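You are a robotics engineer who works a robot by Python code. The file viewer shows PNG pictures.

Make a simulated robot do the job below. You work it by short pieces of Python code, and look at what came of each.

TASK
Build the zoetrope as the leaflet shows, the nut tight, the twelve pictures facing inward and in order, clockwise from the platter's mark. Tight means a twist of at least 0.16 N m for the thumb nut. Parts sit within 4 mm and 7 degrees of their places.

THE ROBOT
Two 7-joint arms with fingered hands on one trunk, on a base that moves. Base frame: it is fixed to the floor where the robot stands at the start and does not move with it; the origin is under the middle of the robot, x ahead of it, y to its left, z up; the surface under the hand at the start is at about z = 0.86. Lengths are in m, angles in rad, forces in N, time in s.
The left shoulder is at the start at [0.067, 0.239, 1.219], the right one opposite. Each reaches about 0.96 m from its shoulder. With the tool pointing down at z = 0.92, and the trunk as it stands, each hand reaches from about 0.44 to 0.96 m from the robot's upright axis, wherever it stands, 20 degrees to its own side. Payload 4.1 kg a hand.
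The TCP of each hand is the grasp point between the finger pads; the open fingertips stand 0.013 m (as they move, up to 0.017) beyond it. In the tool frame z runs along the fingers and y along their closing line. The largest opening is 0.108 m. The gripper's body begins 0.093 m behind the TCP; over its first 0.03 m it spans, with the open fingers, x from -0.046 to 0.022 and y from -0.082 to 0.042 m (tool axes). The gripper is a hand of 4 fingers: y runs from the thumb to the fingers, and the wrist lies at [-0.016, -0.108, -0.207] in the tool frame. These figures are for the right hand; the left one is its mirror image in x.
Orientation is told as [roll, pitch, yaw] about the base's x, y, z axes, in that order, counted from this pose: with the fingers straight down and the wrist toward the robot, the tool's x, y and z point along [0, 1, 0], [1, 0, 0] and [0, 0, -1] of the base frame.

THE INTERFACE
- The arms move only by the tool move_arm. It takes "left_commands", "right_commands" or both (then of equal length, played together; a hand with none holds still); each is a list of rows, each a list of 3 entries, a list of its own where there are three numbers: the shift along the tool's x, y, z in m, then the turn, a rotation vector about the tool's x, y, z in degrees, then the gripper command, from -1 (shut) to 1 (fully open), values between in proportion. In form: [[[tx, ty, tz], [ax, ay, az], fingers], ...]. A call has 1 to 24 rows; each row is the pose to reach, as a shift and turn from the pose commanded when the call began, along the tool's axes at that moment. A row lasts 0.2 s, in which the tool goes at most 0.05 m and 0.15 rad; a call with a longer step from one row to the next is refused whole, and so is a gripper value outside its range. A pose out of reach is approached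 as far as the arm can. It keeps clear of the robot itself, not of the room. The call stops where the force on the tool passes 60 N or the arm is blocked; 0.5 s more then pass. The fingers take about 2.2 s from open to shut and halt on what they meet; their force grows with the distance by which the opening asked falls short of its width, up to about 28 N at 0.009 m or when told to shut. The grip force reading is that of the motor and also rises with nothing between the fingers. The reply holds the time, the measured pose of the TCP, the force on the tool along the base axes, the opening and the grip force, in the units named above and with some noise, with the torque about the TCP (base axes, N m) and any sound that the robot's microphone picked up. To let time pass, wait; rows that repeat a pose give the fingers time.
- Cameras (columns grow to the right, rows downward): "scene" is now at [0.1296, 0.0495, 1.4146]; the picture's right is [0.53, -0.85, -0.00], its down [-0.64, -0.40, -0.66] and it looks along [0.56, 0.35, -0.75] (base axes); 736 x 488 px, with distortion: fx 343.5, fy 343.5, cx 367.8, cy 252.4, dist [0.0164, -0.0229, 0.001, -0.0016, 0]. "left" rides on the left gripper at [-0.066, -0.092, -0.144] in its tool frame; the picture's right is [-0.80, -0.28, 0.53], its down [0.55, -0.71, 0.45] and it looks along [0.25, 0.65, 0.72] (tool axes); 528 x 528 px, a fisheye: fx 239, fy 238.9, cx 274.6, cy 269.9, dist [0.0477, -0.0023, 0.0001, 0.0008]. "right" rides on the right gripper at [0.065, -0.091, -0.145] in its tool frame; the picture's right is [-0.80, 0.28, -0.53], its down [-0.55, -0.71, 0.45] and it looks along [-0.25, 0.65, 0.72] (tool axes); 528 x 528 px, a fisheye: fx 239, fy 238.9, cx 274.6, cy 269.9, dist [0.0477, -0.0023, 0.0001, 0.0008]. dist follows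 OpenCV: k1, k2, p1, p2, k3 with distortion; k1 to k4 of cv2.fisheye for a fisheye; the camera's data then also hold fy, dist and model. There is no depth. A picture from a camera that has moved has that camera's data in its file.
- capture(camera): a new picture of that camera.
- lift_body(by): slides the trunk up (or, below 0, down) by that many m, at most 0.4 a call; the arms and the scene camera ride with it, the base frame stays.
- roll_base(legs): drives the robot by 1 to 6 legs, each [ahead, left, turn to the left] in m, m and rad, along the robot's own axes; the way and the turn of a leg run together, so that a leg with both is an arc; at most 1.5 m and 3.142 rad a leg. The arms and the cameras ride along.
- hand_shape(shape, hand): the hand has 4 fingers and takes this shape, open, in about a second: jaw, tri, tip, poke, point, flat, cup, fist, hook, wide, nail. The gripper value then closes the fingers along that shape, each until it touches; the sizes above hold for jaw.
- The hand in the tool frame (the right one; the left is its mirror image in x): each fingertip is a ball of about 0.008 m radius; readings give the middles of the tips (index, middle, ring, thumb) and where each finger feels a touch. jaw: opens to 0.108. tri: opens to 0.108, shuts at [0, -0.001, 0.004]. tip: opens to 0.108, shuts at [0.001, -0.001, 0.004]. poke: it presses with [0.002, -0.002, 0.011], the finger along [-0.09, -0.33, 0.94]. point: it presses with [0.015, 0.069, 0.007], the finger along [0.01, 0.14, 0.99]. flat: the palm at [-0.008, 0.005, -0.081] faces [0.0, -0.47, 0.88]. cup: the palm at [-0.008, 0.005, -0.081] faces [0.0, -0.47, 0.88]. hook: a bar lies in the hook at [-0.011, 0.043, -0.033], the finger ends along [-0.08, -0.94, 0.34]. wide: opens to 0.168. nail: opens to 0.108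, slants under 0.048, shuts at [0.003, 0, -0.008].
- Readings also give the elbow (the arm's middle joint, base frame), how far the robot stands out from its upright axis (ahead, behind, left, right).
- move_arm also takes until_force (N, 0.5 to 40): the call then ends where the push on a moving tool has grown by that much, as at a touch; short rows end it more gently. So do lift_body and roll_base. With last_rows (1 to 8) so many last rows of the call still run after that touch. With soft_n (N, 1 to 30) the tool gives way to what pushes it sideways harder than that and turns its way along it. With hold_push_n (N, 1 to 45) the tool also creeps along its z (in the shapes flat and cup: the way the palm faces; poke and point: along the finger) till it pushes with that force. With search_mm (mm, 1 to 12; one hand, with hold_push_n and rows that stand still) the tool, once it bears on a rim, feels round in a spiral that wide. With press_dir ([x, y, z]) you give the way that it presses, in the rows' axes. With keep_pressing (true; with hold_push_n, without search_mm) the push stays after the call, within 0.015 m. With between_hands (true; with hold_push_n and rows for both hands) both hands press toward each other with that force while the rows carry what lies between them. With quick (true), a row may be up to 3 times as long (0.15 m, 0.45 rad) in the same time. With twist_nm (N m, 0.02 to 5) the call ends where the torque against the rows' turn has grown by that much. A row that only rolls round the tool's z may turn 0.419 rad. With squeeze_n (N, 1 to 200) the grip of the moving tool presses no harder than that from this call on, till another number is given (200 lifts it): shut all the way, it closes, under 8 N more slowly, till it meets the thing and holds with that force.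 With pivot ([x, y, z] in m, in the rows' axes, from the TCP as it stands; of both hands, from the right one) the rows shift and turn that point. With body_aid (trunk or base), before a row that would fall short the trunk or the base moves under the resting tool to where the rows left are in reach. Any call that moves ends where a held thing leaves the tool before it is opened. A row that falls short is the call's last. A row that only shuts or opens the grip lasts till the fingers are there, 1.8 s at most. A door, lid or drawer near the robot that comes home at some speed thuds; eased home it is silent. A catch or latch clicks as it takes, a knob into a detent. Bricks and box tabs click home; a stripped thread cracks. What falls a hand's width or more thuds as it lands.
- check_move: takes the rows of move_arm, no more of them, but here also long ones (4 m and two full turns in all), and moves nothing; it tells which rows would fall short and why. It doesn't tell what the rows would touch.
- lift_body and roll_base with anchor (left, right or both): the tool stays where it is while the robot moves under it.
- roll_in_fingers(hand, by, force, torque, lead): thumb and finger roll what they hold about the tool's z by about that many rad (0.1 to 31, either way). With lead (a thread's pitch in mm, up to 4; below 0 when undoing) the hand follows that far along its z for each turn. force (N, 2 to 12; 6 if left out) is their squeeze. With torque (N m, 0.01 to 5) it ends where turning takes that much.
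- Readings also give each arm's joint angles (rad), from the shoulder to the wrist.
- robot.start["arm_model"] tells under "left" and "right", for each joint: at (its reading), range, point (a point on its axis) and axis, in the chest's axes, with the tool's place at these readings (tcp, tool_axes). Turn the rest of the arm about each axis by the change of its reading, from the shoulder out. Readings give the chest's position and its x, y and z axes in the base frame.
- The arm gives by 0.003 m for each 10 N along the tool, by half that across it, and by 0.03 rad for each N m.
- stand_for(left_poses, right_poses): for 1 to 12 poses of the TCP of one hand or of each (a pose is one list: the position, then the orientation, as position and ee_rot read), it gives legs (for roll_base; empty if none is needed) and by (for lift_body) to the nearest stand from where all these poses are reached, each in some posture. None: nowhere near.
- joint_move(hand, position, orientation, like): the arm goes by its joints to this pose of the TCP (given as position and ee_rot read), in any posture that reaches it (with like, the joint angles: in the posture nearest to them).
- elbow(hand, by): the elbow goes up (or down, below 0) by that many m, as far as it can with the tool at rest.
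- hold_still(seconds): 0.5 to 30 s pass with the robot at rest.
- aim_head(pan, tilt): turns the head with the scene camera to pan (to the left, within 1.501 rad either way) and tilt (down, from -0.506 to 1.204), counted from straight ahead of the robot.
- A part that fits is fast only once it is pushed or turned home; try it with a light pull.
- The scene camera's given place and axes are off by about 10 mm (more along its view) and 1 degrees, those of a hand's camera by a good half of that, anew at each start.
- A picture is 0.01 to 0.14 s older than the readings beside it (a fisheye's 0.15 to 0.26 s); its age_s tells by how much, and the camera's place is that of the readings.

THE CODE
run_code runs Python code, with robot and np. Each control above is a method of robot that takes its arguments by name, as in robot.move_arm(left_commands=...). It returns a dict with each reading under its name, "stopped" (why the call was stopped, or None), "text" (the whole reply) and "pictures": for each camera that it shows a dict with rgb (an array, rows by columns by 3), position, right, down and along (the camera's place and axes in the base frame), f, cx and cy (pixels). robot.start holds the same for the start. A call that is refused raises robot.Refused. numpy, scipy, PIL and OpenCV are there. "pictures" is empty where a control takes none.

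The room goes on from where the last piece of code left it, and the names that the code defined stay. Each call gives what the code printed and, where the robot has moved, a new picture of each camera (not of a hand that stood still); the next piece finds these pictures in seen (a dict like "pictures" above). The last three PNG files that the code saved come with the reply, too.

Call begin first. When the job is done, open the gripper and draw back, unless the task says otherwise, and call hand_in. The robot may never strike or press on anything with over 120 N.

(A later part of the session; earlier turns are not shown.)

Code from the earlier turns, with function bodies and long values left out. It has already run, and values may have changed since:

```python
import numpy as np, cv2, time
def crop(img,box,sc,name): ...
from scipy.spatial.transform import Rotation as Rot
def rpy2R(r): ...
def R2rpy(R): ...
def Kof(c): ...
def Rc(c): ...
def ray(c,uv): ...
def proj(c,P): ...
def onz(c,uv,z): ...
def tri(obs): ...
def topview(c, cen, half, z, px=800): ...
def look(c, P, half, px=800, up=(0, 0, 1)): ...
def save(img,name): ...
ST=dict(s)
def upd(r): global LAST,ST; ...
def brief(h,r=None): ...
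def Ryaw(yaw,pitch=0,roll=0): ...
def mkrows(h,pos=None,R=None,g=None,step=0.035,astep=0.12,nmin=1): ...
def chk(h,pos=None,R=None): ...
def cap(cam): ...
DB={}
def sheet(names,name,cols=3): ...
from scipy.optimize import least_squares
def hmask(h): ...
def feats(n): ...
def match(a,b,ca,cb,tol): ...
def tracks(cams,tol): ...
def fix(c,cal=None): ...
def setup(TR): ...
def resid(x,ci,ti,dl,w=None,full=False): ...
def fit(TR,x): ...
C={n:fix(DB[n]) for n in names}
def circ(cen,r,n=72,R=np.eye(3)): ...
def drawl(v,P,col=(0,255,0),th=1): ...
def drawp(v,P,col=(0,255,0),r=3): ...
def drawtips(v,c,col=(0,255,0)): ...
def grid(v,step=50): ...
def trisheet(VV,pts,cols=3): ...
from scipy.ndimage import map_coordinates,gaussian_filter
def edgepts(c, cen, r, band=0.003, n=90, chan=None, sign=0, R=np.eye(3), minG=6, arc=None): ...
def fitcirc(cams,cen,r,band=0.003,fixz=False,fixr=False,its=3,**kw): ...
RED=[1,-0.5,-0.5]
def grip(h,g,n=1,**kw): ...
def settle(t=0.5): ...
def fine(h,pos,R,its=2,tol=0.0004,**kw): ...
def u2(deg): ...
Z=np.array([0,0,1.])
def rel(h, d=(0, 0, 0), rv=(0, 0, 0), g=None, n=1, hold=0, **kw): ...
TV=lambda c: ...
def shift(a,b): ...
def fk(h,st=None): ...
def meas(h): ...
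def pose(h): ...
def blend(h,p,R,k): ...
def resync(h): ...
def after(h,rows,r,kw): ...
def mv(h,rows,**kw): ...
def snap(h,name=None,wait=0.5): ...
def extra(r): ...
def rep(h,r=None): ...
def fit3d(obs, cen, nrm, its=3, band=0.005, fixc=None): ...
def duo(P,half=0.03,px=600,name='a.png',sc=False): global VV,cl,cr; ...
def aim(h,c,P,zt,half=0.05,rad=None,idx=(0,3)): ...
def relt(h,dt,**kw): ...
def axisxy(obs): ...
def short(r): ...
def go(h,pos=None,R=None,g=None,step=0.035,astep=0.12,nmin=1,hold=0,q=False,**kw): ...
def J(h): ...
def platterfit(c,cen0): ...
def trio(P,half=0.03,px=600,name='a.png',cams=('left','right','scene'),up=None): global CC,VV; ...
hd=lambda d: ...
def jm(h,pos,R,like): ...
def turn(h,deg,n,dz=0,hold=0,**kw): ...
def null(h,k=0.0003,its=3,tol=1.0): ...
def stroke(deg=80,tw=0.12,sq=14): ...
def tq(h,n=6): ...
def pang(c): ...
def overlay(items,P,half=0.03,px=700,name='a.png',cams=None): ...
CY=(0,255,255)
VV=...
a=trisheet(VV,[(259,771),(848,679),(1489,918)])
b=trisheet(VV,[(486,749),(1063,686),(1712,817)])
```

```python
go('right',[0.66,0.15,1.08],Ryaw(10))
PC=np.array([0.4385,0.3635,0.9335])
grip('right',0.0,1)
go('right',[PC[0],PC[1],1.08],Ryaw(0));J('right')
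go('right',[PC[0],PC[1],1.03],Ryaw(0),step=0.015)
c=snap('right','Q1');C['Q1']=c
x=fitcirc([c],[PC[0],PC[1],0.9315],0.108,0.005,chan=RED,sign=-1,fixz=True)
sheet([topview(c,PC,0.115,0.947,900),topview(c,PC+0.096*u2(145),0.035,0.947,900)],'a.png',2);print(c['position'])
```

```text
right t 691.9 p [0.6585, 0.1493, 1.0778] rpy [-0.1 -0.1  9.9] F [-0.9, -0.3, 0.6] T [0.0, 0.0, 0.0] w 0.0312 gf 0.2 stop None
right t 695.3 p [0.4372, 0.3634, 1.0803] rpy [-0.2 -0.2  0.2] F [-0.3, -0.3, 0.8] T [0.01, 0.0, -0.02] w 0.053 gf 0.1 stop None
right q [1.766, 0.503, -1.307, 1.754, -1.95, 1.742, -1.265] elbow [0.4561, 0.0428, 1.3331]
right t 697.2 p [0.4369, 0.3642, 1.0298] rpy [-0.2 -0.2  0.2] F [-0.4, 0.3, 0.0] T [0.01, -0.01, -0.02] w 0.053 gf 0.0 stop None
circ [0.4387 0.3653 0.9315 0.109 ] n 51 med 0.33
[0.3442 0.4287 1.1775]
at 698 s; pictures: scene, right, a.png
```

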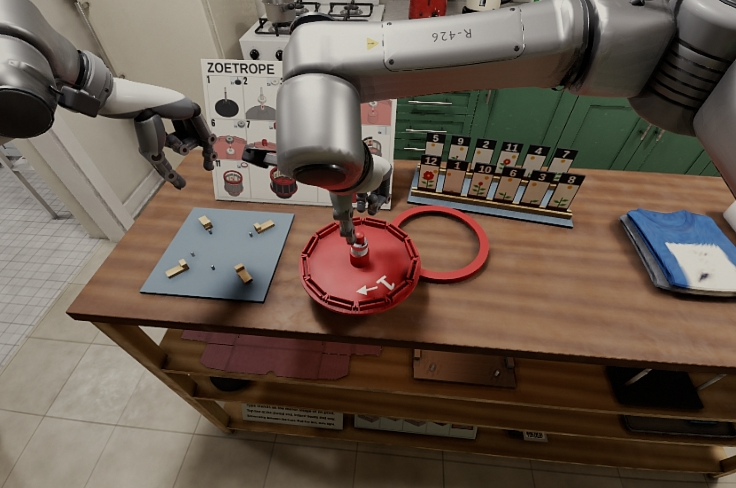

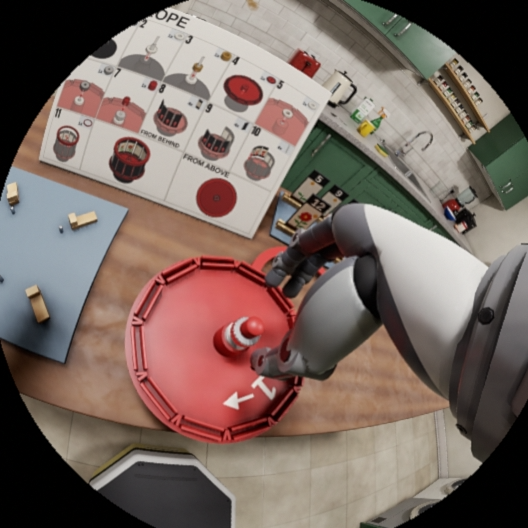

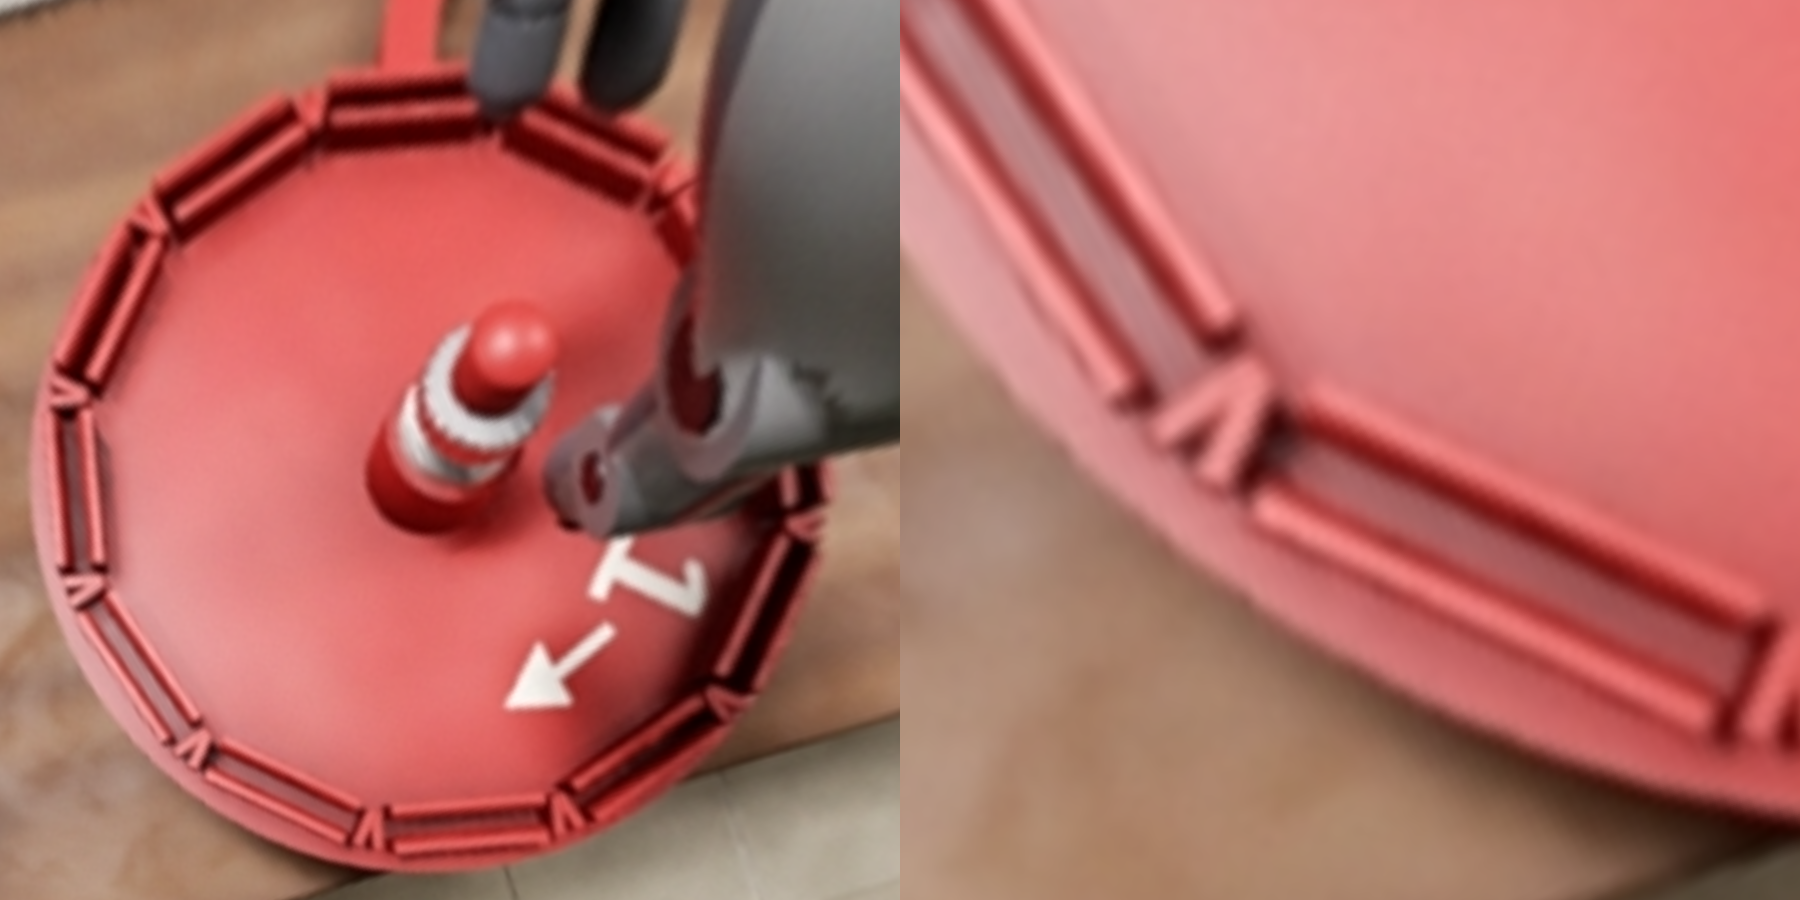

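```python
blend('right',c['tp'],c['tR'],0.4)
go('right',[0.4385,0.3642,0.953],Ryaw(0),step=0.01,until_force=4)
grip('right',-1,3,squeeze_n=5);rep('right');print(null('right',its=3))
r=turn('right',-78,16,twist_nm=0.12,pivot=[-0.001,0,0]);settle(0.8);rep('right');J('right')
```

```text
right t 701.2 p [0.439, 0.3638, 0.9546] rpy [-0.2 -0.2  0.3] F [-0.1, -0.6, 1.5] T [0.01, 0.0, -0.05] w 0.053 gf 0.1 stop None
right t 703.5 p [0.4388, 0.3637, 0.9547] rpy [-0.2 -0.1  0.3] F [-0.8, -1.4, 0.1] T [0.0, 0.02, -0.05] w 0.0255 gf 4.3 stop None
   right_mean force : [-0.03, 0.03, -0.07]
   right_touch : [[0.007, 0.0154, 0.0053], [-0.006, 0.014, 0.0036], None, [-0.0019, -0.0175, 0.0029]]
   tips [[0.0091, 0.0211, 0.0039], [-0.0099, 0.0197, 0.0048], [-0.0268, -0.0062, -0.0665], [-0.0015, -0.0232, 0.0032]]
[-0.52 -0.07  0.  ]
right t 708.8 p [0.4385, 0.3642, 0.9547] rpy [-0.2 -0.1 78.2] F [3.0, 2.2, 0.7] T [0.0, -0.03, 0.0] w 0.026 gf 4.5 stop None
   right_mean force : [2.06, 1.94, -0.19]
   right_touch : [[0.0075, 0.0161, 0.0058], [-0.0062, 0.016, 0.0034], None, [-0.0008, -0.016, 0.0033]]
   tips [[0.0096, 0.0213, 0.0052], [-0.0099, 0.0203, 0.0039], [-0.0272, -0.0054, -0.069], [-0.0011, -0.0215, 0.0024]]
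right q [1.569, 0.719, -1.574, 1.756, -1.78, 0.663, -2.702] elbow [0.4807, -0.0598, 1.2748]
at 709 s; pictures: scene, right
```

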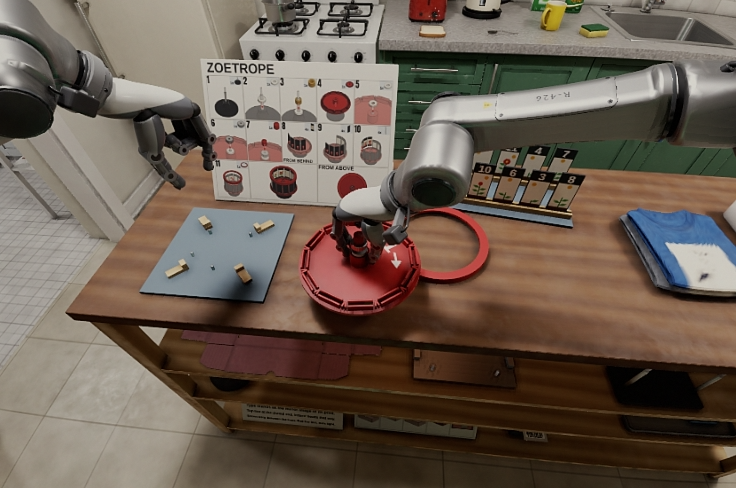

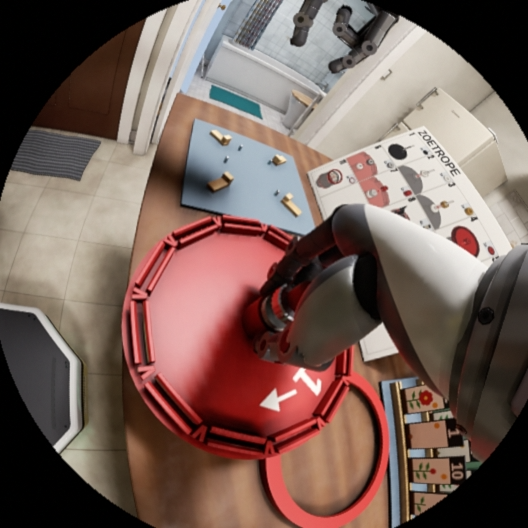

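```python
null('right',its=2)
grip('right',-0.1,2);turn('right',68,11,pivot=[-0.001,0,0])
grip('right',-1,3,squeeze_n=5);null('right',its=2)
r=turn('right',-68,16,twist_nm=0.12,pivot=[-0.001,0,0]);settle(0.8);rep('right');null('right',its=2)
grip('right',-0.1,2);rel('right',[0,0,0.10],n=6)
PSI=30.
ST0=PC+0.0955*u2(PSI)
go('right',[ST0[0],ST0[1],1.056],Ryaw(PSI));J('right')
grip('right',-0.6,1)
c=snap('right','Q2');C['Q2']=c
sheet([topview(c,PC,0.115,0.9435,900),topview(c,ST0,0.04,0.9435,900)],'a.png',2);print(c['position'],c['tp'])
```

```text
right t 724.8 p [0.4405, 0.365, 0.9535] rpy [-0.2 -0.3 77.7] F [-0.6, 4.0, 0.1] T [0.02, 0.02, -0.01] w 0.023 gf 4.4 stop None
   right_mean force : [-0.82, 3.05, 0.29]
   right_touch : [[0.0093, 0.0117, 0.0045], [-0.0078, 0.0111, 0.0039], None, [0.0007, -0.0177, 0.0028]]
   tips [[0.0116, 0.0164, 0.0057], [-0.0094, 0.0175, 0.0037], [-0.0278, -0.0053, -0.0703], [-0.0019, -0.0248, 0.0017]]
right t 733.0 p [0.5219, 0.4098, 1.055] rpy [ 0.4  0.3 30. ] F [-0.6, -0.4, 0.3] T [0.01, 0.0, -0.01] w 0.0484 gf 0.0 stop None
right q [1.862, 0.576, -1.606, 1.527, -1.827, 1.065, -1.868] elbow [0.4498, 0.0226, 1.3642]
[0.4099 0.4204 1.2052] [0.521  0.4117 1.0557]
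at 735 s; pictures: scene, right, a.png
```

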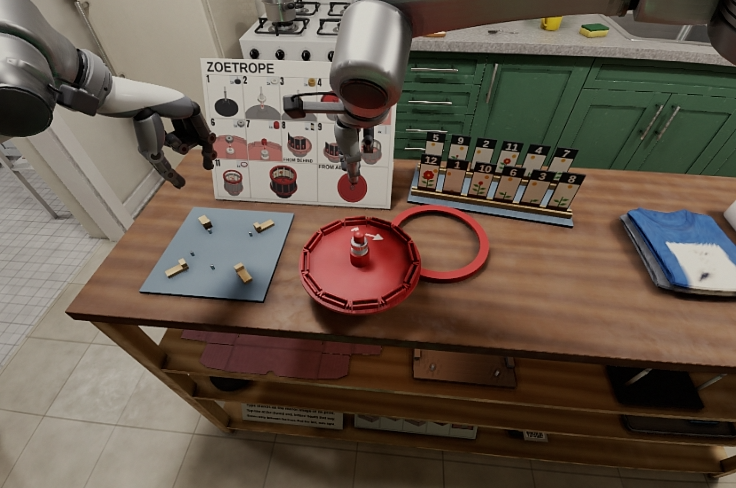

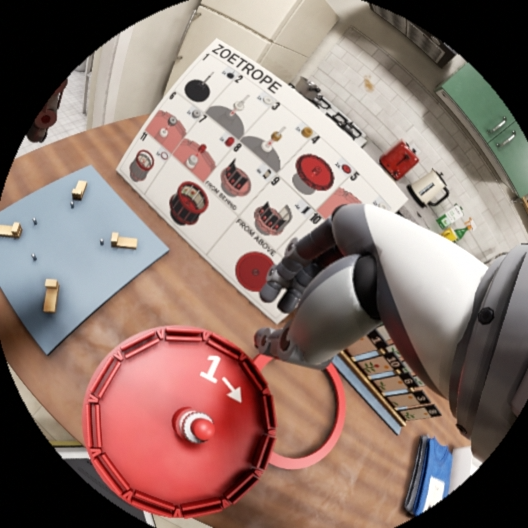

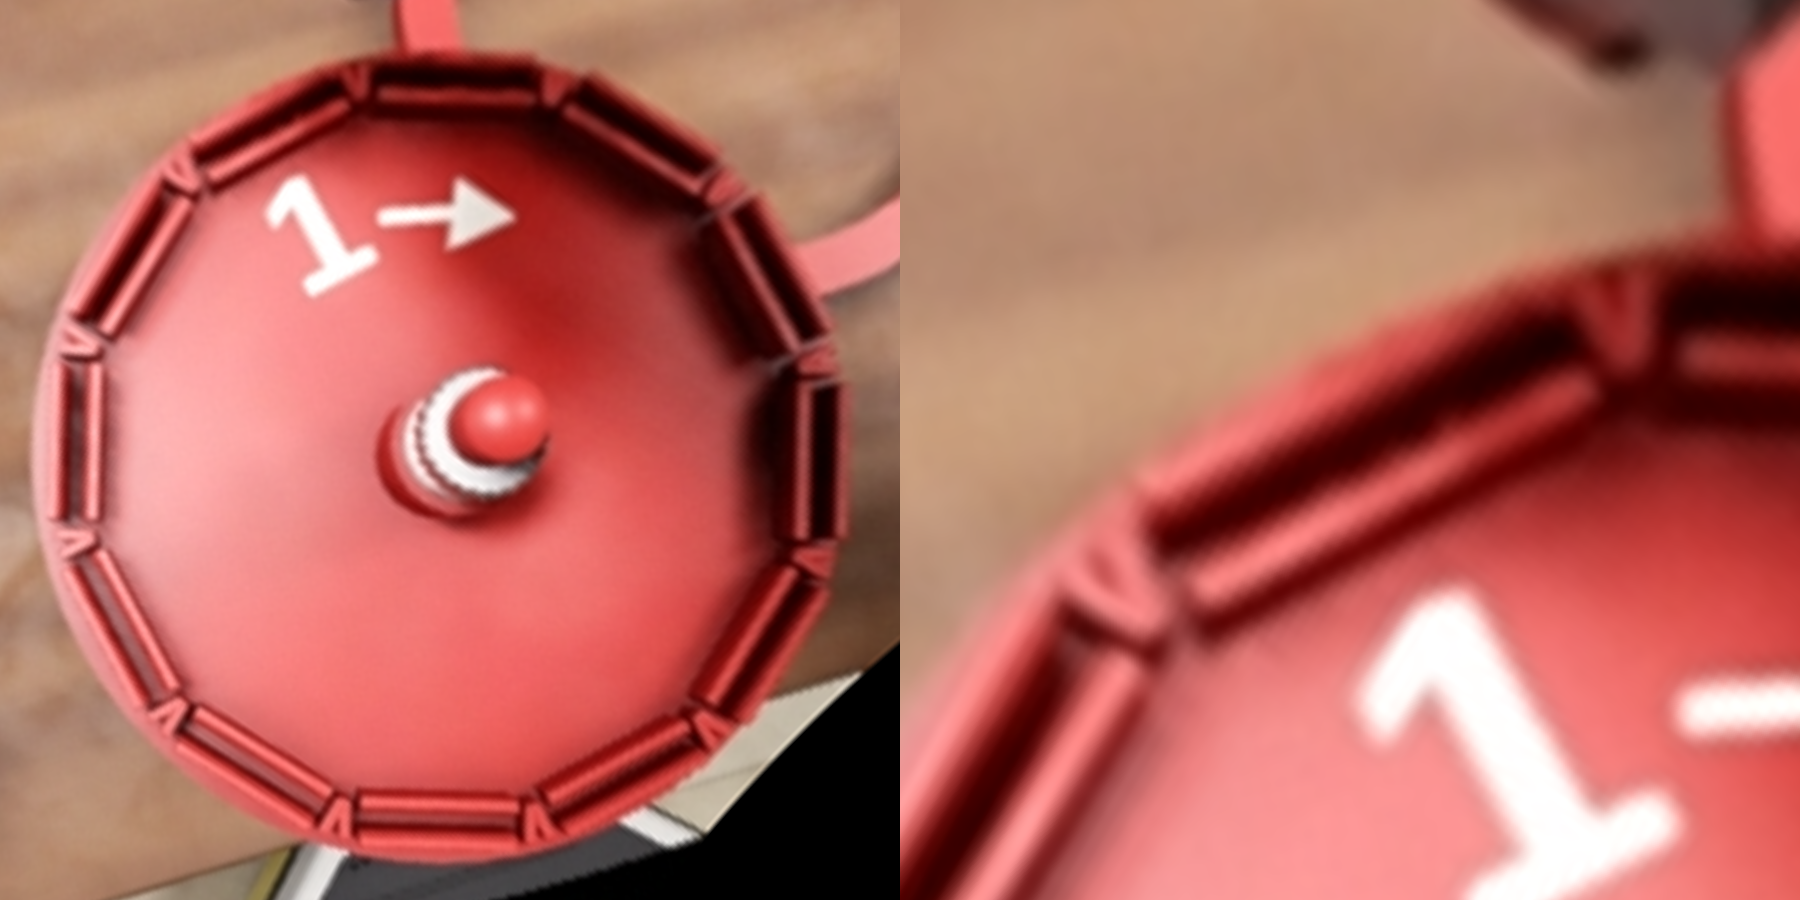

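```python
RH=8.4; RN=u2(RH); RT=u2(RH-90)   # rack normal (away from robot), along the row (left to right)
R12=np.array([0.7315,0.3213,0.976])
RACK={k:R12+i*0.0578*RT for i,k in enumerate([12,1,10,6,3,8])}
RACK.update({k:R12+i*0.0578*RT+0.094*RN for i,k in enumerate([5,9,2,11,4,7])})
CW=0.0215;PW=0.0202;VT=0.022;VB=0.0835;CH=0.109;CT=0.004
def cardR(head,lean=0,skew=0):
    # columns: u (right seen from the picture side), v (down), n (into the card)
    R=np.array([u2(head-90),-Z,u2(head)]).T
    return R@Rot.from_rotvec([np.radians(lean),0,0]).as_matrix()@Rot.from_rotvec([0,0,np.radians(skew)]).as_matrix()
def cardlines(O,R):
    f=lambda L:O+np.array(L)@R.T
    return [f([[-CW,0,0],[CW,0,0],[CW,CH,0],[-CW,CH,0],[-CW,0,0]]),f([[-PW,VT,0],[PW,VT,0],[PW,VB,0],[-PW,VB,0],[-PW,VT,0]])]
def cardview(c,O,R,px=(360,660),m=0.0002):
    # picture of the card's front plane
    u,v=np.meshgrid((np.arange(px[0])-px[0]/2)*m,(np.arange(px[1])-50)*m)
    uv=proj(c,(O+u[...,None]*R[:,0]+v[...,None]*R[:,1]).reshape(-1,3)).reshape(px[1],px[0],2).astype(np.float32)
    im=cv2.remap(c['rgb'],uv[...,0],uv[...,1],cv2.INTER_CUBIC)
    P=lambda a,b:(int(round(a/m+px[0]/2)),int(round(b/m+50)))
    cv2.rectangle(im,P(-CW,0),P(CW,CH),(0,255,0),1);cv2.rectangle(im,P(-PW,VT),P(PW,VB),(0,255,255),1)
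    return im
grip('right',-0.4,1)
k=1
go('right',[0.66,0.30,1.06],Ryaw(RH))
go('right',RACK[k]+0.002*RN+[0,0,0.04],Ryaw(RH),step=0.02);J('right')
c=snap('right','C1a');C['C1a']=c
v=look(c,RACK[k]-[0,0,0.04],0.055,660,up=-c['down'])
for L_ in cardlines(RACK[k],cardR(RH)): drawl(v,L_)
save(np.hstack([v['rgb'],cardview(c,RACK[k],cardR(RH)),cardview(C['R7'],RACK[12],cardR(RH)),cardview(C['K1'],RACK[8],cardR(RH))]),'a.png')
```

```text
right t 737.4 p [0.6592, 0.299, 1.0589] rpy [0.2 0.  8.7] F [0.2, -0.6, 0.1] T [0.03, 0.02, -0.03] w 0.035 gf 0.1 stop None
right t 738.9 p [0.7414, 0.2627, 1.0161] rpy [0.  0.2 8.2] F [0.5, 0.0, -0.1] T [0.01, -0.01, -0.03] w 0.035 gf 0.0 stop None
right q [1.674, 0.728, -1.653, 1.115, -1.792, 0.995, -2.094] elbow [0.4758, -0.0484, 1.3089]
at 739 s; pictures: scene, right, a.png
```

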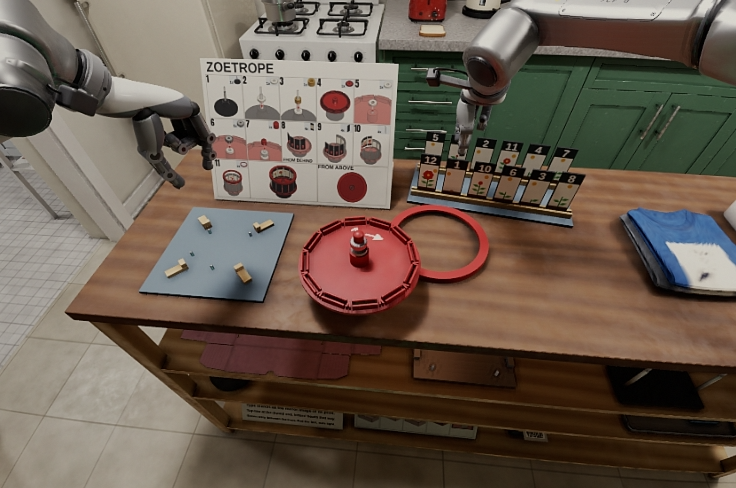

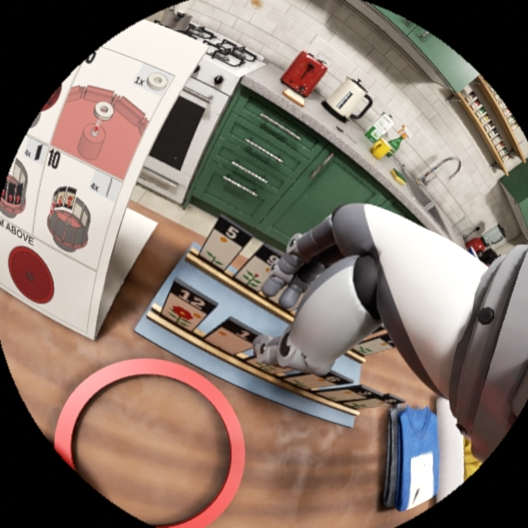

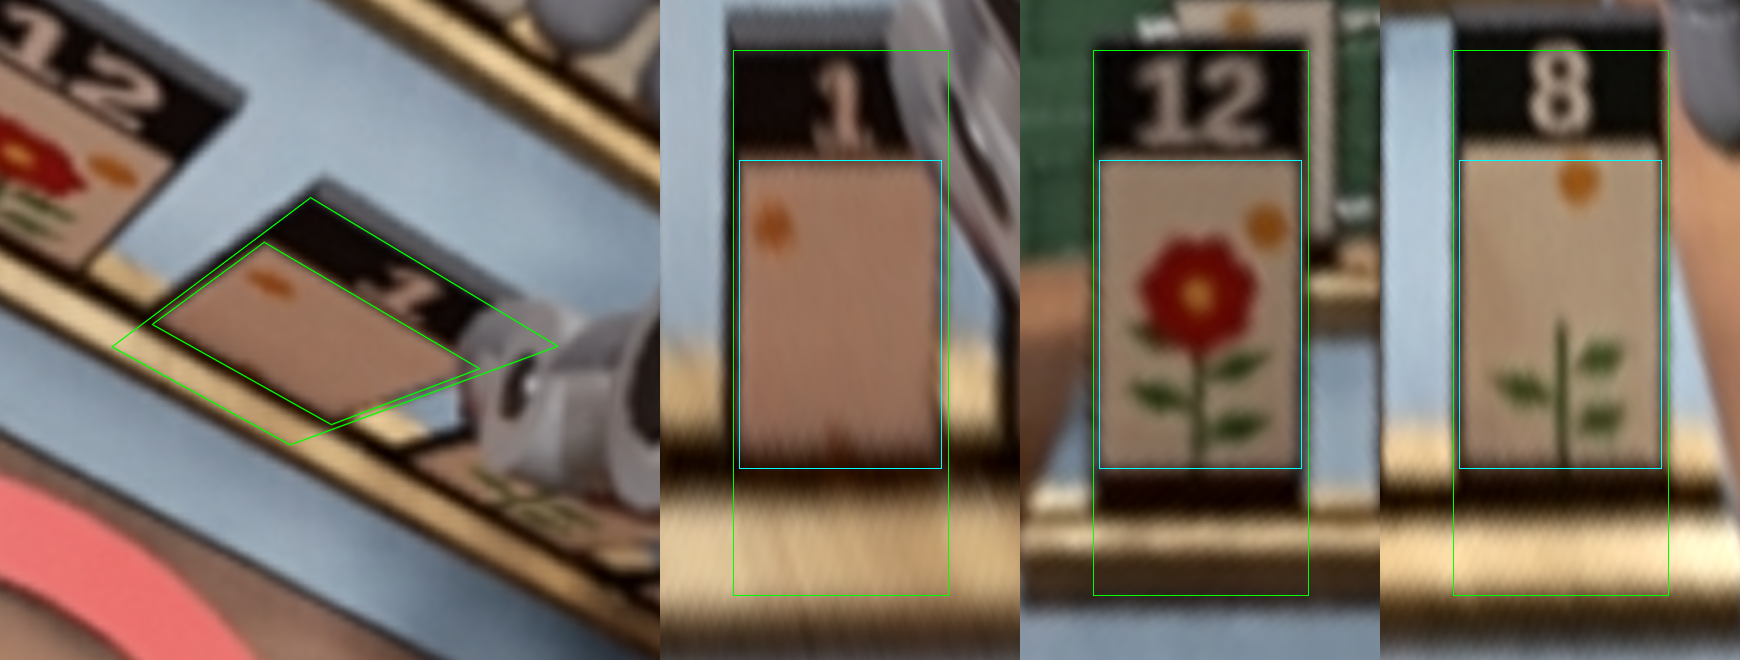

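```python
VT=0.0225;VB=0.0855;PW=0.0200
def cardedges(c,O,R,bu=0.004,bv=0.008,hide=None):
    img=c['rgb'].astype(float);g=0.6*img[...,0]+0.4*img[...,1]
    S=[]  # (point in card, outward dir, band, kind)
    for v in np.linspace(VT+0.004,VB-0.004,16):
        S+=[((-PW,v),(-1,0),bu,0),((PW,v),(1,0),bu,1)]
    for u in np.linspace(-PW+0.003,PW-0.003,14):
        S+=[((u,VT),(0,-1),bv,2),((u,VB),(0,1),bv,3)]
    out=[]
    for p,d,b,kd in S:
        if hide is not None and hide(*p): continue
        ts=np.linspace(-b,b,41);Q=np.array(p)+ts[:,None]*np.array(d)
        uv=proj(c,O+Q@R[:,:2].T);L=np.linalg.norm(uv[-1]-uv[0])/40
        pr=map_coordinates(g,[uv[:,1],uv[:,0]],order=3,prefilter=False)
        dd=-np.gradient(pr)/L;k=dd.argmax()
        if k<2 or k>38 or dd[k]<8: continue
        e=(uv[-1]-uv[0])/(40*L);pi=uv[k]-2.0*e*(1.6 if kd>1 else 1)
        col=np.array([map_coordinates(img[...,j],[[pi[1]],[pi[0]]],order=1)[0] for j in range(3)])
        if not(col[0]>55 and col[0]>1.12*col[2] and col[2]>0.42*col[0] and col[1]<1.05*col[0] and col[1]>0.55*col[0]): continue
        o=0.5*(dd[k-1]-dd[k+1])/(dd[k-1]-2*dd[k]+dd[k+1]-1e-9)
        out.append((uv[k]+o*(uv[k+1]-uv[k-1])/2,kd))
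    return out
def fitcard(cams,O,R,prior,its=4,bu=0.005,bv=0.012,hide=None,q=False):
    for it in range(its):
        E=[]
        for c in cams:
            e=cardedges(c,O,R,bu if it==0 else 0.003,bv if it==0 else 0.006,hide if c['hand']=='right' else None)
            if e: E.append((c,ray(c,np.array([a for a,_ in e])),np.array([k for _,k in e])))
        def un(x): return O+x[:3]*0.001,R@Rot.from_rotvec(np.radians(x[3:])).as_matrix()
        def f(x):
            O2,R2=un(x);o=[]
            for c,d,kd in E:
                for k_,(p,ax) in enumerate([((-PW,VT),1),((PW,VT),1),((0,VT),0),((0,VB),0)]):
                    n=np.cross(O2+R2[:,:2]@p-c['position'],R2[:,ax]);n/=np.linalg.norm(n)
                    r_=d[kd==k_]@n*239/0.3;o.append(np.sign(r_)*np.sqrt(2*np.log1p(r_**2/2)))
            return np.concatenate(o+[prior(O2,R2)])
        o=least_squares(f,np.zeros(6));O,R=un(o.x)
    cnt=[np.bincount(kd,minlength=4).tolist() for _,_,kd in E];ne=sum(map(sum,cnt))
    info=dict(cnt=cnt,med=round(float(np.median(np.abs(o.fun[:ne])))*0.3,2),prior=o.fun[ne:].round(1))
    return O,R,info
def angs(R):
    head=np.degrees(np.arctan2(R[1,0],R[0,0]))+90
    return np.array([head,np.degrees(np.arcsin(-R[:,1]@u2(head))),np.degrees(np.arcsin(R[2,0]))])  # heading, lean (top away +), skew (right end up +)
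def rackprior(k):
    def pr(O,R):
        a=angs(R);B=O+R[:,1]*0.10
        return np.array([(O[2]-0.9765)/0.0005,(a[0]-RH)/0.7,a[2]/0.3,(B-RACK[k])@RN/0.0012+0/0.0012])*2
    return pr
ims=[]
for n,k in [('C1a',1),('C1a',12),('K2',1),('K2',12),('K1',8),('K1',3),('K4',5),('K5',7)]:
    c=C[n];O,R,info=fitcard([c],RACK[k].copy(),cardR(RH),rackprior(k),hide=(lambda u,v:u>0.012 and v<0.05) if (n,k)==('C1a',1) else None)
    print(n,k,'n,t',((O-RACK[k])@RN*1000).round(1),((O-RACK[k])@RT*1000).round(1),'z',O[2].round(4),angs(R).round(1),info)
    ims.append(cardview(c,O,R,(250,600)))
save(np.hstack(ims),'a.png')
```

```text
C1a 1 n,t -0.4 0.0 z 0.9765 [ 8.7 -1.4  0. ] {'cnt': [[16, 6, 11, 14]], 'med': 0.1, 'prior': array([0.2, 0.9, 0.1, 3.5])}
C1a 12 n,t 4.0 -0.0 z 0.9763 [8.5 1.1 0. ] {'cnt': [[16, 16, 13, 14]], 'med': 0.23, 'prior': array([-0.8,  0.3,  0.2,  3.4])}
K2 1 n,t -1.8 0.9 z 0.9764 [ 8.1 -1.5 -0. ] {'cnt': [[15, 16, 12, 14]], 'med': 0.11, 'prior': array([-0.4, -1. , -0.3,  1.3])}
K2 12 n,t 2.3 0.8 z 0.9766 [ 8.7  0.9 -0.1] {'cnt': [[14, 16, 14, 14]], 'med': 0.08, 'prior': array([ 0.3,  0.7, -0.5,  1.3])}
K1 8 n,t 3.1 0.6 z 0.9763 [ 8.8  1.2 -0. ] {'cnt': [[16, 16, 11, 14]], 'med': 0.24, 'prior': array([-0.8,  1.1, -0.1,  1.7])}
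K1 3 n,t -2.0 0.4 z 0.9762 [ 8.2 -1.5  0. ] {'cnt': [[16, 16, 13, 14]], 'med': 0.26, 'prior': array([-1. , -0.6,  0.1,  0.8])}
K4 5 n,t 4.7 -0.2 z 0.9766 [8.2 1.9 0.2] {'cnt': [[15, 15, 12, 0]], 'med': 0.18, 'prior': array([ 0.2, -0.4,  1.3,  2.4])}
K5 7 n,t -19.1 -1.0 z 0.9764 [  8.3 -10.3   0. ] {'cnt': [[7, 2, 3, 14]], 'med': 0.09, 'prior': array([-0.3, -0.3,  0. , -2.2])}
at 739 s; pictures: a.png
```

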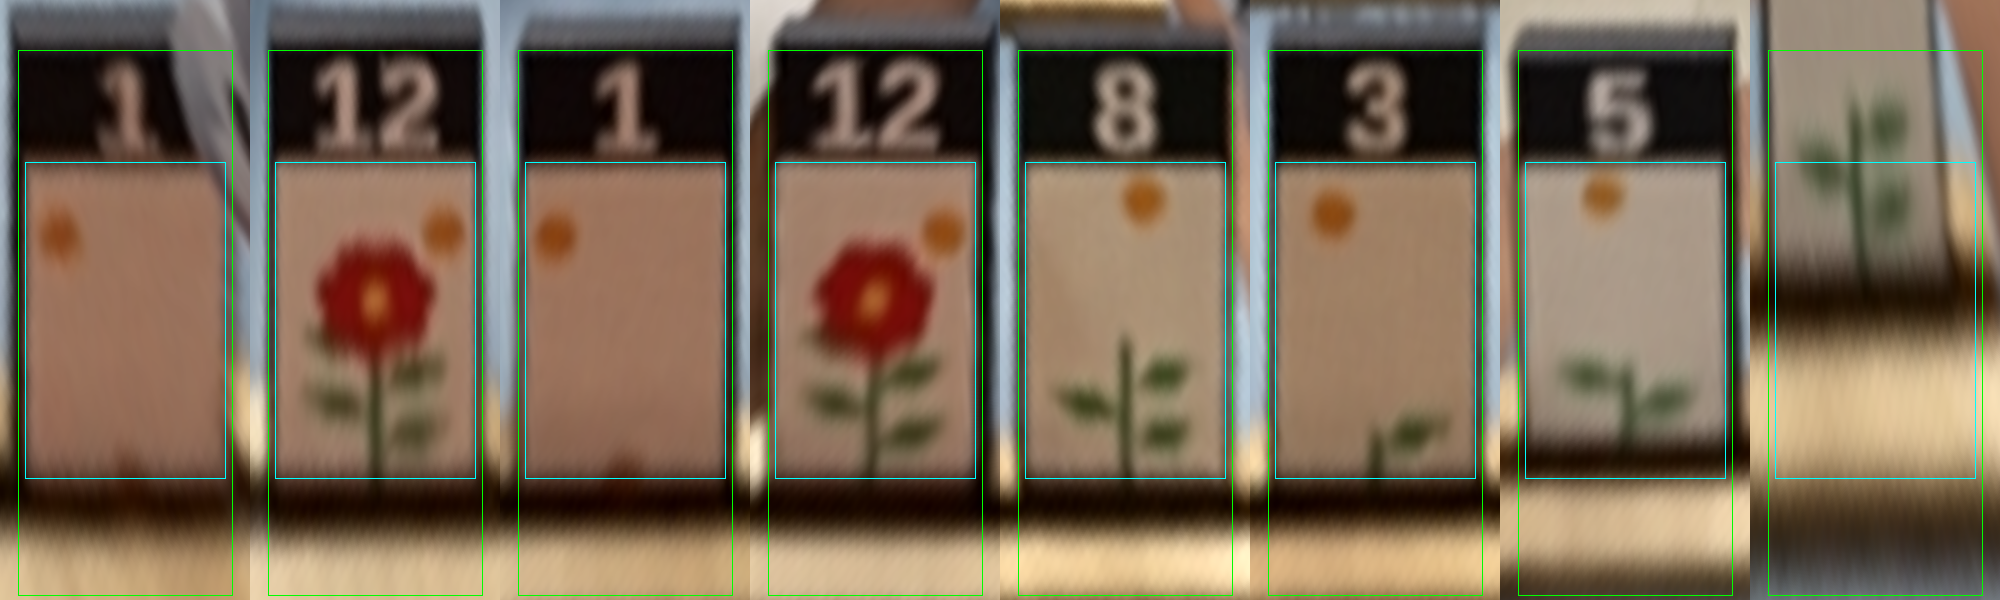

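```python
HIDE0=lambda u,v:u>0.010 and v<0.05
c=C['C1a'];O,R,info=fitcard([c],RACK[1].copy(),cardR(RH),rackprior(1),hide=HIDE0)
tg=O+R@[0,0.0105,CT/2];d=tg-(c['tp']+c['tR']@[0,0,0.0035]);print(d)
rel('right',[d[0],d[1],0]);rel('right',[0,0,d[2]],n=8,until_force=4);brief('right')
grip('right',-1,3,squeeze_n=12);rep('right')
r=rel('right',[0,0,0.03],n=8,until_force=8);rep('right')
c=snap('right','C1b');C['C1b']=c
Oi=c['tp']+c['tR']@[0,-0.002,-0.007];Ri=cardR(RH)
v=look(c,Oi-[0,0,0.05],0.055,660,up=-c['down'])
for L_ in cardlines(Oi,Ri): drawl(v,L_)
save(np.hstack([v['rgb'],cardview(c,Oi,Ri)]),'a.png')
```

```text
[-0.0008  0.0009 -0.0457]
right t 742.1 p [0.7413, 0.2639, 0.9689] rpy [0.  0.1 8.2] F [0.0, -0.3, -0.4] T [-0.01, 0.02, 0.01] w 0.035 gf 0.1 stop None
right t 744.6 p [0.7412, 0.264, 0.9693] rpy [ 0.1 -0.1  8.3] F [0.7, -0.1, 0.6] T [-0.01, 0.02, 0.0] w 0.0013 gf 12.1 stop None
   right_mean force : [-0.01, 0.05, 0.1]
   right_touch : [[0.0092, -0.0012, 0.004], [-0.0093, -0.0002, 0.0038], None, [0.0011, -0.006, 0.0014]]
   tips [[0.0099, 0.0047, 0.0048], [-0.0088, 0.0042, 0.0026], [-0.0268, -0.0063, -0.0661], [0.0009, -0.0116, 0.0032]]
right t 746.7 p [0.7414, 0.2653, 1.001] rpy [-0.1  0.   8.3] F [0.1, 0.0, -1.4] T [0.03, 0.01, -0.03] w 0.0001 gf 12.2 stop None
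   right_touch : [[0.0092, -0.001, 0.0038], [-0.0086, -0.0019, 0.0038], None, [0.0007, -0.0044, 0.0036]]
   tips [[0.0099, 0.0047, 0.0048], [-0.009, 0.004, 0.0037], [-0.0262, -0.0037, -0.0706], [0.0009, -0.0116, 0.0032]]
at 747 s; pictures: scene, right, a.png
```

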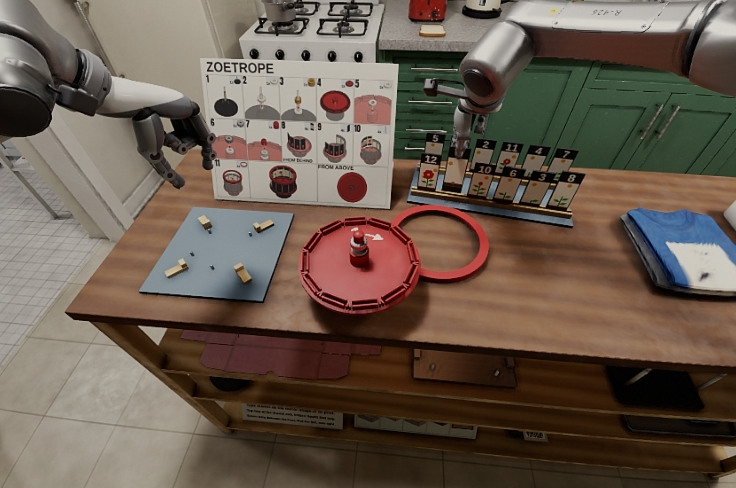

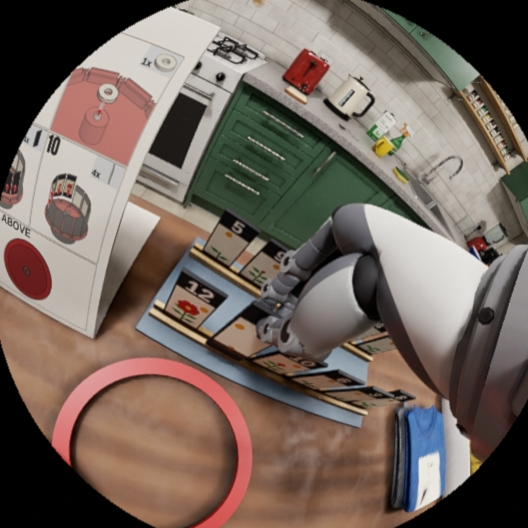

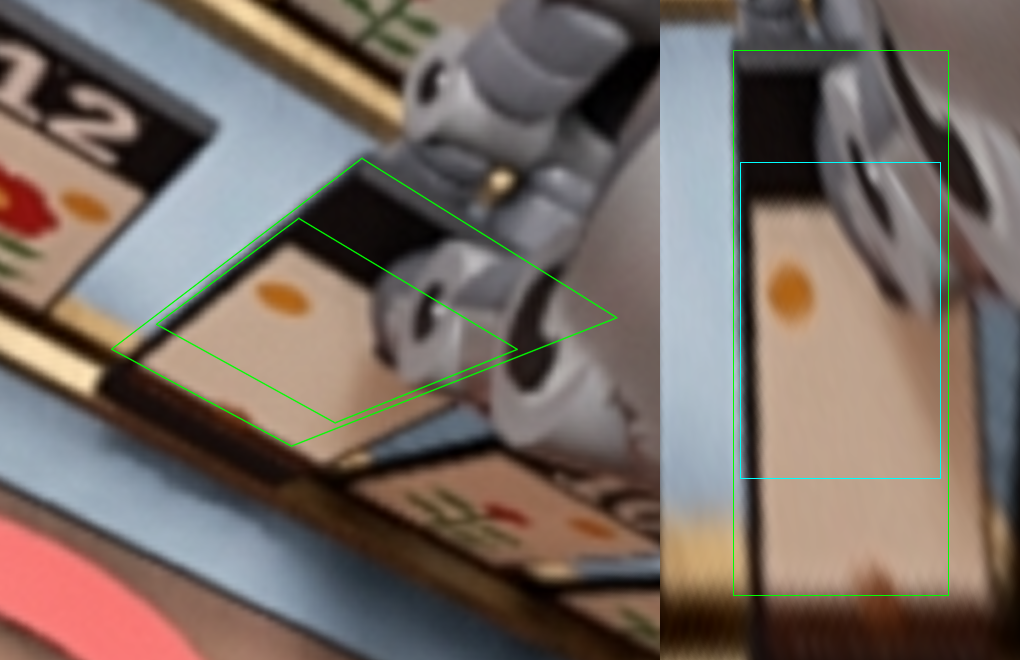

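```python
def pinchpt():
    t=np.array(ST['right_fingertips']);return 0.5*(t[3]+0.5*(t[0]+t[1]))
def handprior(c,pp,v0=0.0105,sv=0.001):
    P=c['tp']+c['tR']@pp
    def pr(O,R):
        q=R.T@(P-O)
        return np.array([q[0]/0.002,(q[1]-v0)/sv,(q[2]-CT/2)/0.0007])*2
    return pr
HIDE1=lambda u,v:(v<0.03 and u>-0.006) or (u>0.01 and v<0.052)
def handcard(c,pp,v0=0.0105,init=None,cams=None):
    P=c['tp']+c['tR']@pp;B=np.array([-c['tR'][:,0],c['tR'][:,2],c['tR'][:,1]]).T;best=None
    for ln in ([-3,0,3,6,9] if init is None else [None]):
        R=B@Rot.from_rotvec([np.radians(-ln),0,0]).as_matrix() if init is None else c['tR']@init
        O=P-R@[0,v0,CT/2]
        try: O,R,info=fitcard(cams or [c],O,R,handprior(c,pp,v0),hide=HIDE1,its=3)
        except Exception as e: continue
        sc_=sum(info['cnt'][0])-20*info['med']-0.5*np.abs(info['prior']).sum()
        if best is None or sc_>best[0]: best=(sc_,O,R,info)
    return best[1:]
p,R=pose('right');go('right',[p[0]-0.02,p[1],1.09],step=0.02)
c=snap('right','C1c');pp=pinchpt();print(pp)
O,R,info=handcard(c,pp);print(angs(R),info,c['tR'].T@(O-c['tp']))
# left camera to the side post
go('left',[0.56,0.52,1.04],Ryaw(-20,-50));J('left')
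save(cardview(c,O,R),'a.png')
```

```text
right t 748.7 p [0.7212, 0.2647, 1.0898] rpy [ 0.1 -0.1  8.3] F [0.2, -0.1, 0.0] T [0.01, 0.01, -0.01] w 0.0008 gf 12.1 stop None
[ 0.0007 -0.0036  0.0037]
[7.0476 3.7729 0.5321] {'cnt': [[16, 9, 5, 14]], 'med': 0.07, 'prior': array([-0.8, -0. ,  0.5])} [ 0.     -0.0051 -0.0069]
left t 751.4 p [0.56, 0.5185, 1.0388] rpy [ -0.1 -50.1 -20.2] F [0.2, -1.1, 0.0] T [0.02, 0.0, 0.0] w 0.0329 gf 0.1 stop None
left q [0.428, 0.73, -0.401, 2.009, 0.681, -0.461, 0.222] elbow [0.0319, 0.6671, 0.9655]
at 751 s; pictures: scene, right, left, a.png
```

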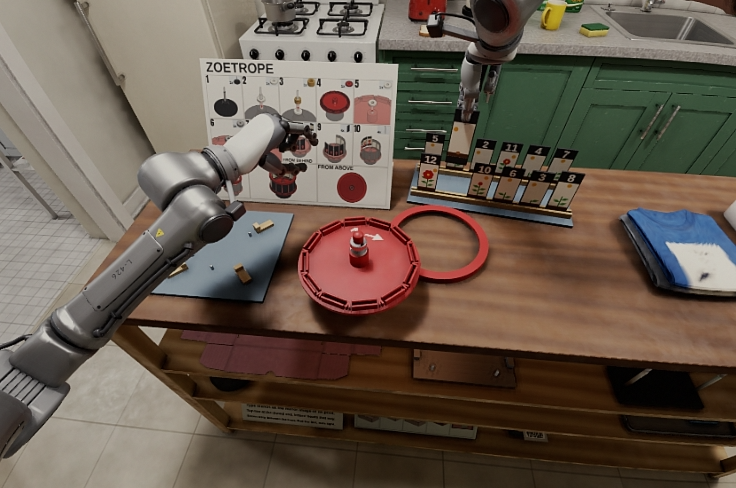

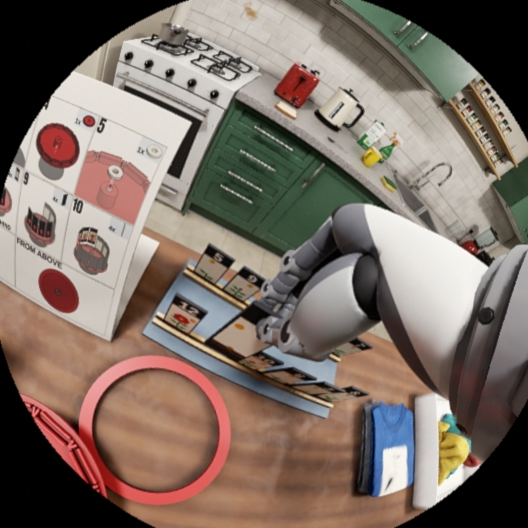

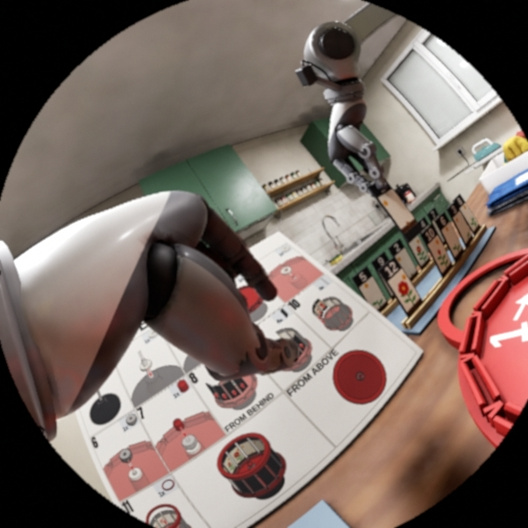

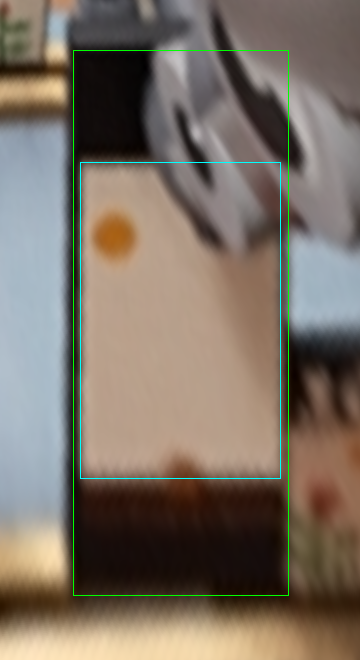

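```python
CH=0.110;RS=0.095;ZW=0.9435;ZF=0.9315
go('left',[0.575,0.595,1.03],Ryaw(-30,-50),step=0.015);J('left')
Oh=c['tR'].T@(O-c['tp']);Rh=c['tR'].T@R     # card in the tool frame
def cardtarget(cen,head,zb,lean=0):
    Rw=cardR(head,-lean);Bm=np.array([cen[0],cen[1],0])+RS*u2(head)+[0,0,zb]
    Rt=Rw@Rh.T;pt=Bm-Rt@(Oh+Rh@[0,CH,CT/2]);return pt,Rt
pt,Rt=cardtarget(PC,28.6,ZW+0.04);print(pt,np.degrees(R2rpy(Rt)))
go('right',pt+[0,0,0.01],Rt,step=0.025)
pt,Rt=cardtarget(PC,28.6,ZW+0.015)
go('right',pt,Rt,step=0.01);J('right')
c=snap('right','C1d');cl=snap('left',wait=0);pp=pinchpt()
O,R,info=handcard(c,pp,init=Rh);print(angs(R),info,c['tR'].T@(O-c['tp']))
Bm=O+R@[0,CH,CT/2];print(Bm,np.linalg.norm(Bm[:2]-PC[:2]))
def slotlines(cen,head,z=ZW):
    S=np.array([cen[0],cen[1],z])+RS*u2(head);a=u2(head);b=u2(head-90)
    return [[S+s_*0.0046*a-0.02*b,S+s_*0.0046*a+0.02*b] for s_ in(-1,1)]
v=look(c,ST0+[0,0,0.02],0.05,700,up=u2(PSI));vl=look(cl,ST0+[0,0,0.06],0.075,700)
for w in (v,vl):
    for L_ in cardlines(O,R)[:1]: drawl(w,L_)
    for L_ in slotlines(PC,28.6): drawl(w,L_,CY)
sheet([v['rgb'],vl['rgb']],'a.png',2)
```

```text
left t 753.1 p [0.575, 0.596, 1.0283] rpy [ -0.1 -50.1 -30.1] F [0.9, 0.3, 0.3] T [0.01, 0.01, 0.03] w 0.0329 gf 0.2 stop None
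left q [1.025, 1.248, -1.372, 1.731, 1.112, 0.37, 0.305] elbow [0.0582, 0.7594, 1.1926]
[0.525  0.4108 1.087 ] [ 0.5226 -3.7983 29.6774]
right t 755.8 p [0.5249, 0.4123, 1.0962] rpy [ 0.6 -3.6 29.7] F [0.4, -0.4, -0.6] T [0.0, -0.03, -0.01] w 0.0011 gf 12.1 stop None
right t 757.1 p [0.5253, 0.4108, 1.0625] rpy [ 0.3 -4.  29.7] F [0.4, -0.3, 0.1] T [0.01, 0.0, -0.01] w 0.0012 gf 11.8 stop None
right q [1.88, 0.586, -1.613, 1.574, -1.913, 1.056, -1.784] elbow [0.4521, 0.0192, 1.3718]
[26.9955  0.7054 -0.4321] {'cnt': [[16, 9, 5, 14]], 'med': 0.04, 'prior': array([-0.8, -0.6,  0.8])} [-0.0002 -0.005  -0.0069]
[0.522  0.4105 0.9588] 0.09585084255099145
at 758 s; pictures: scene, right, left, a.png
```

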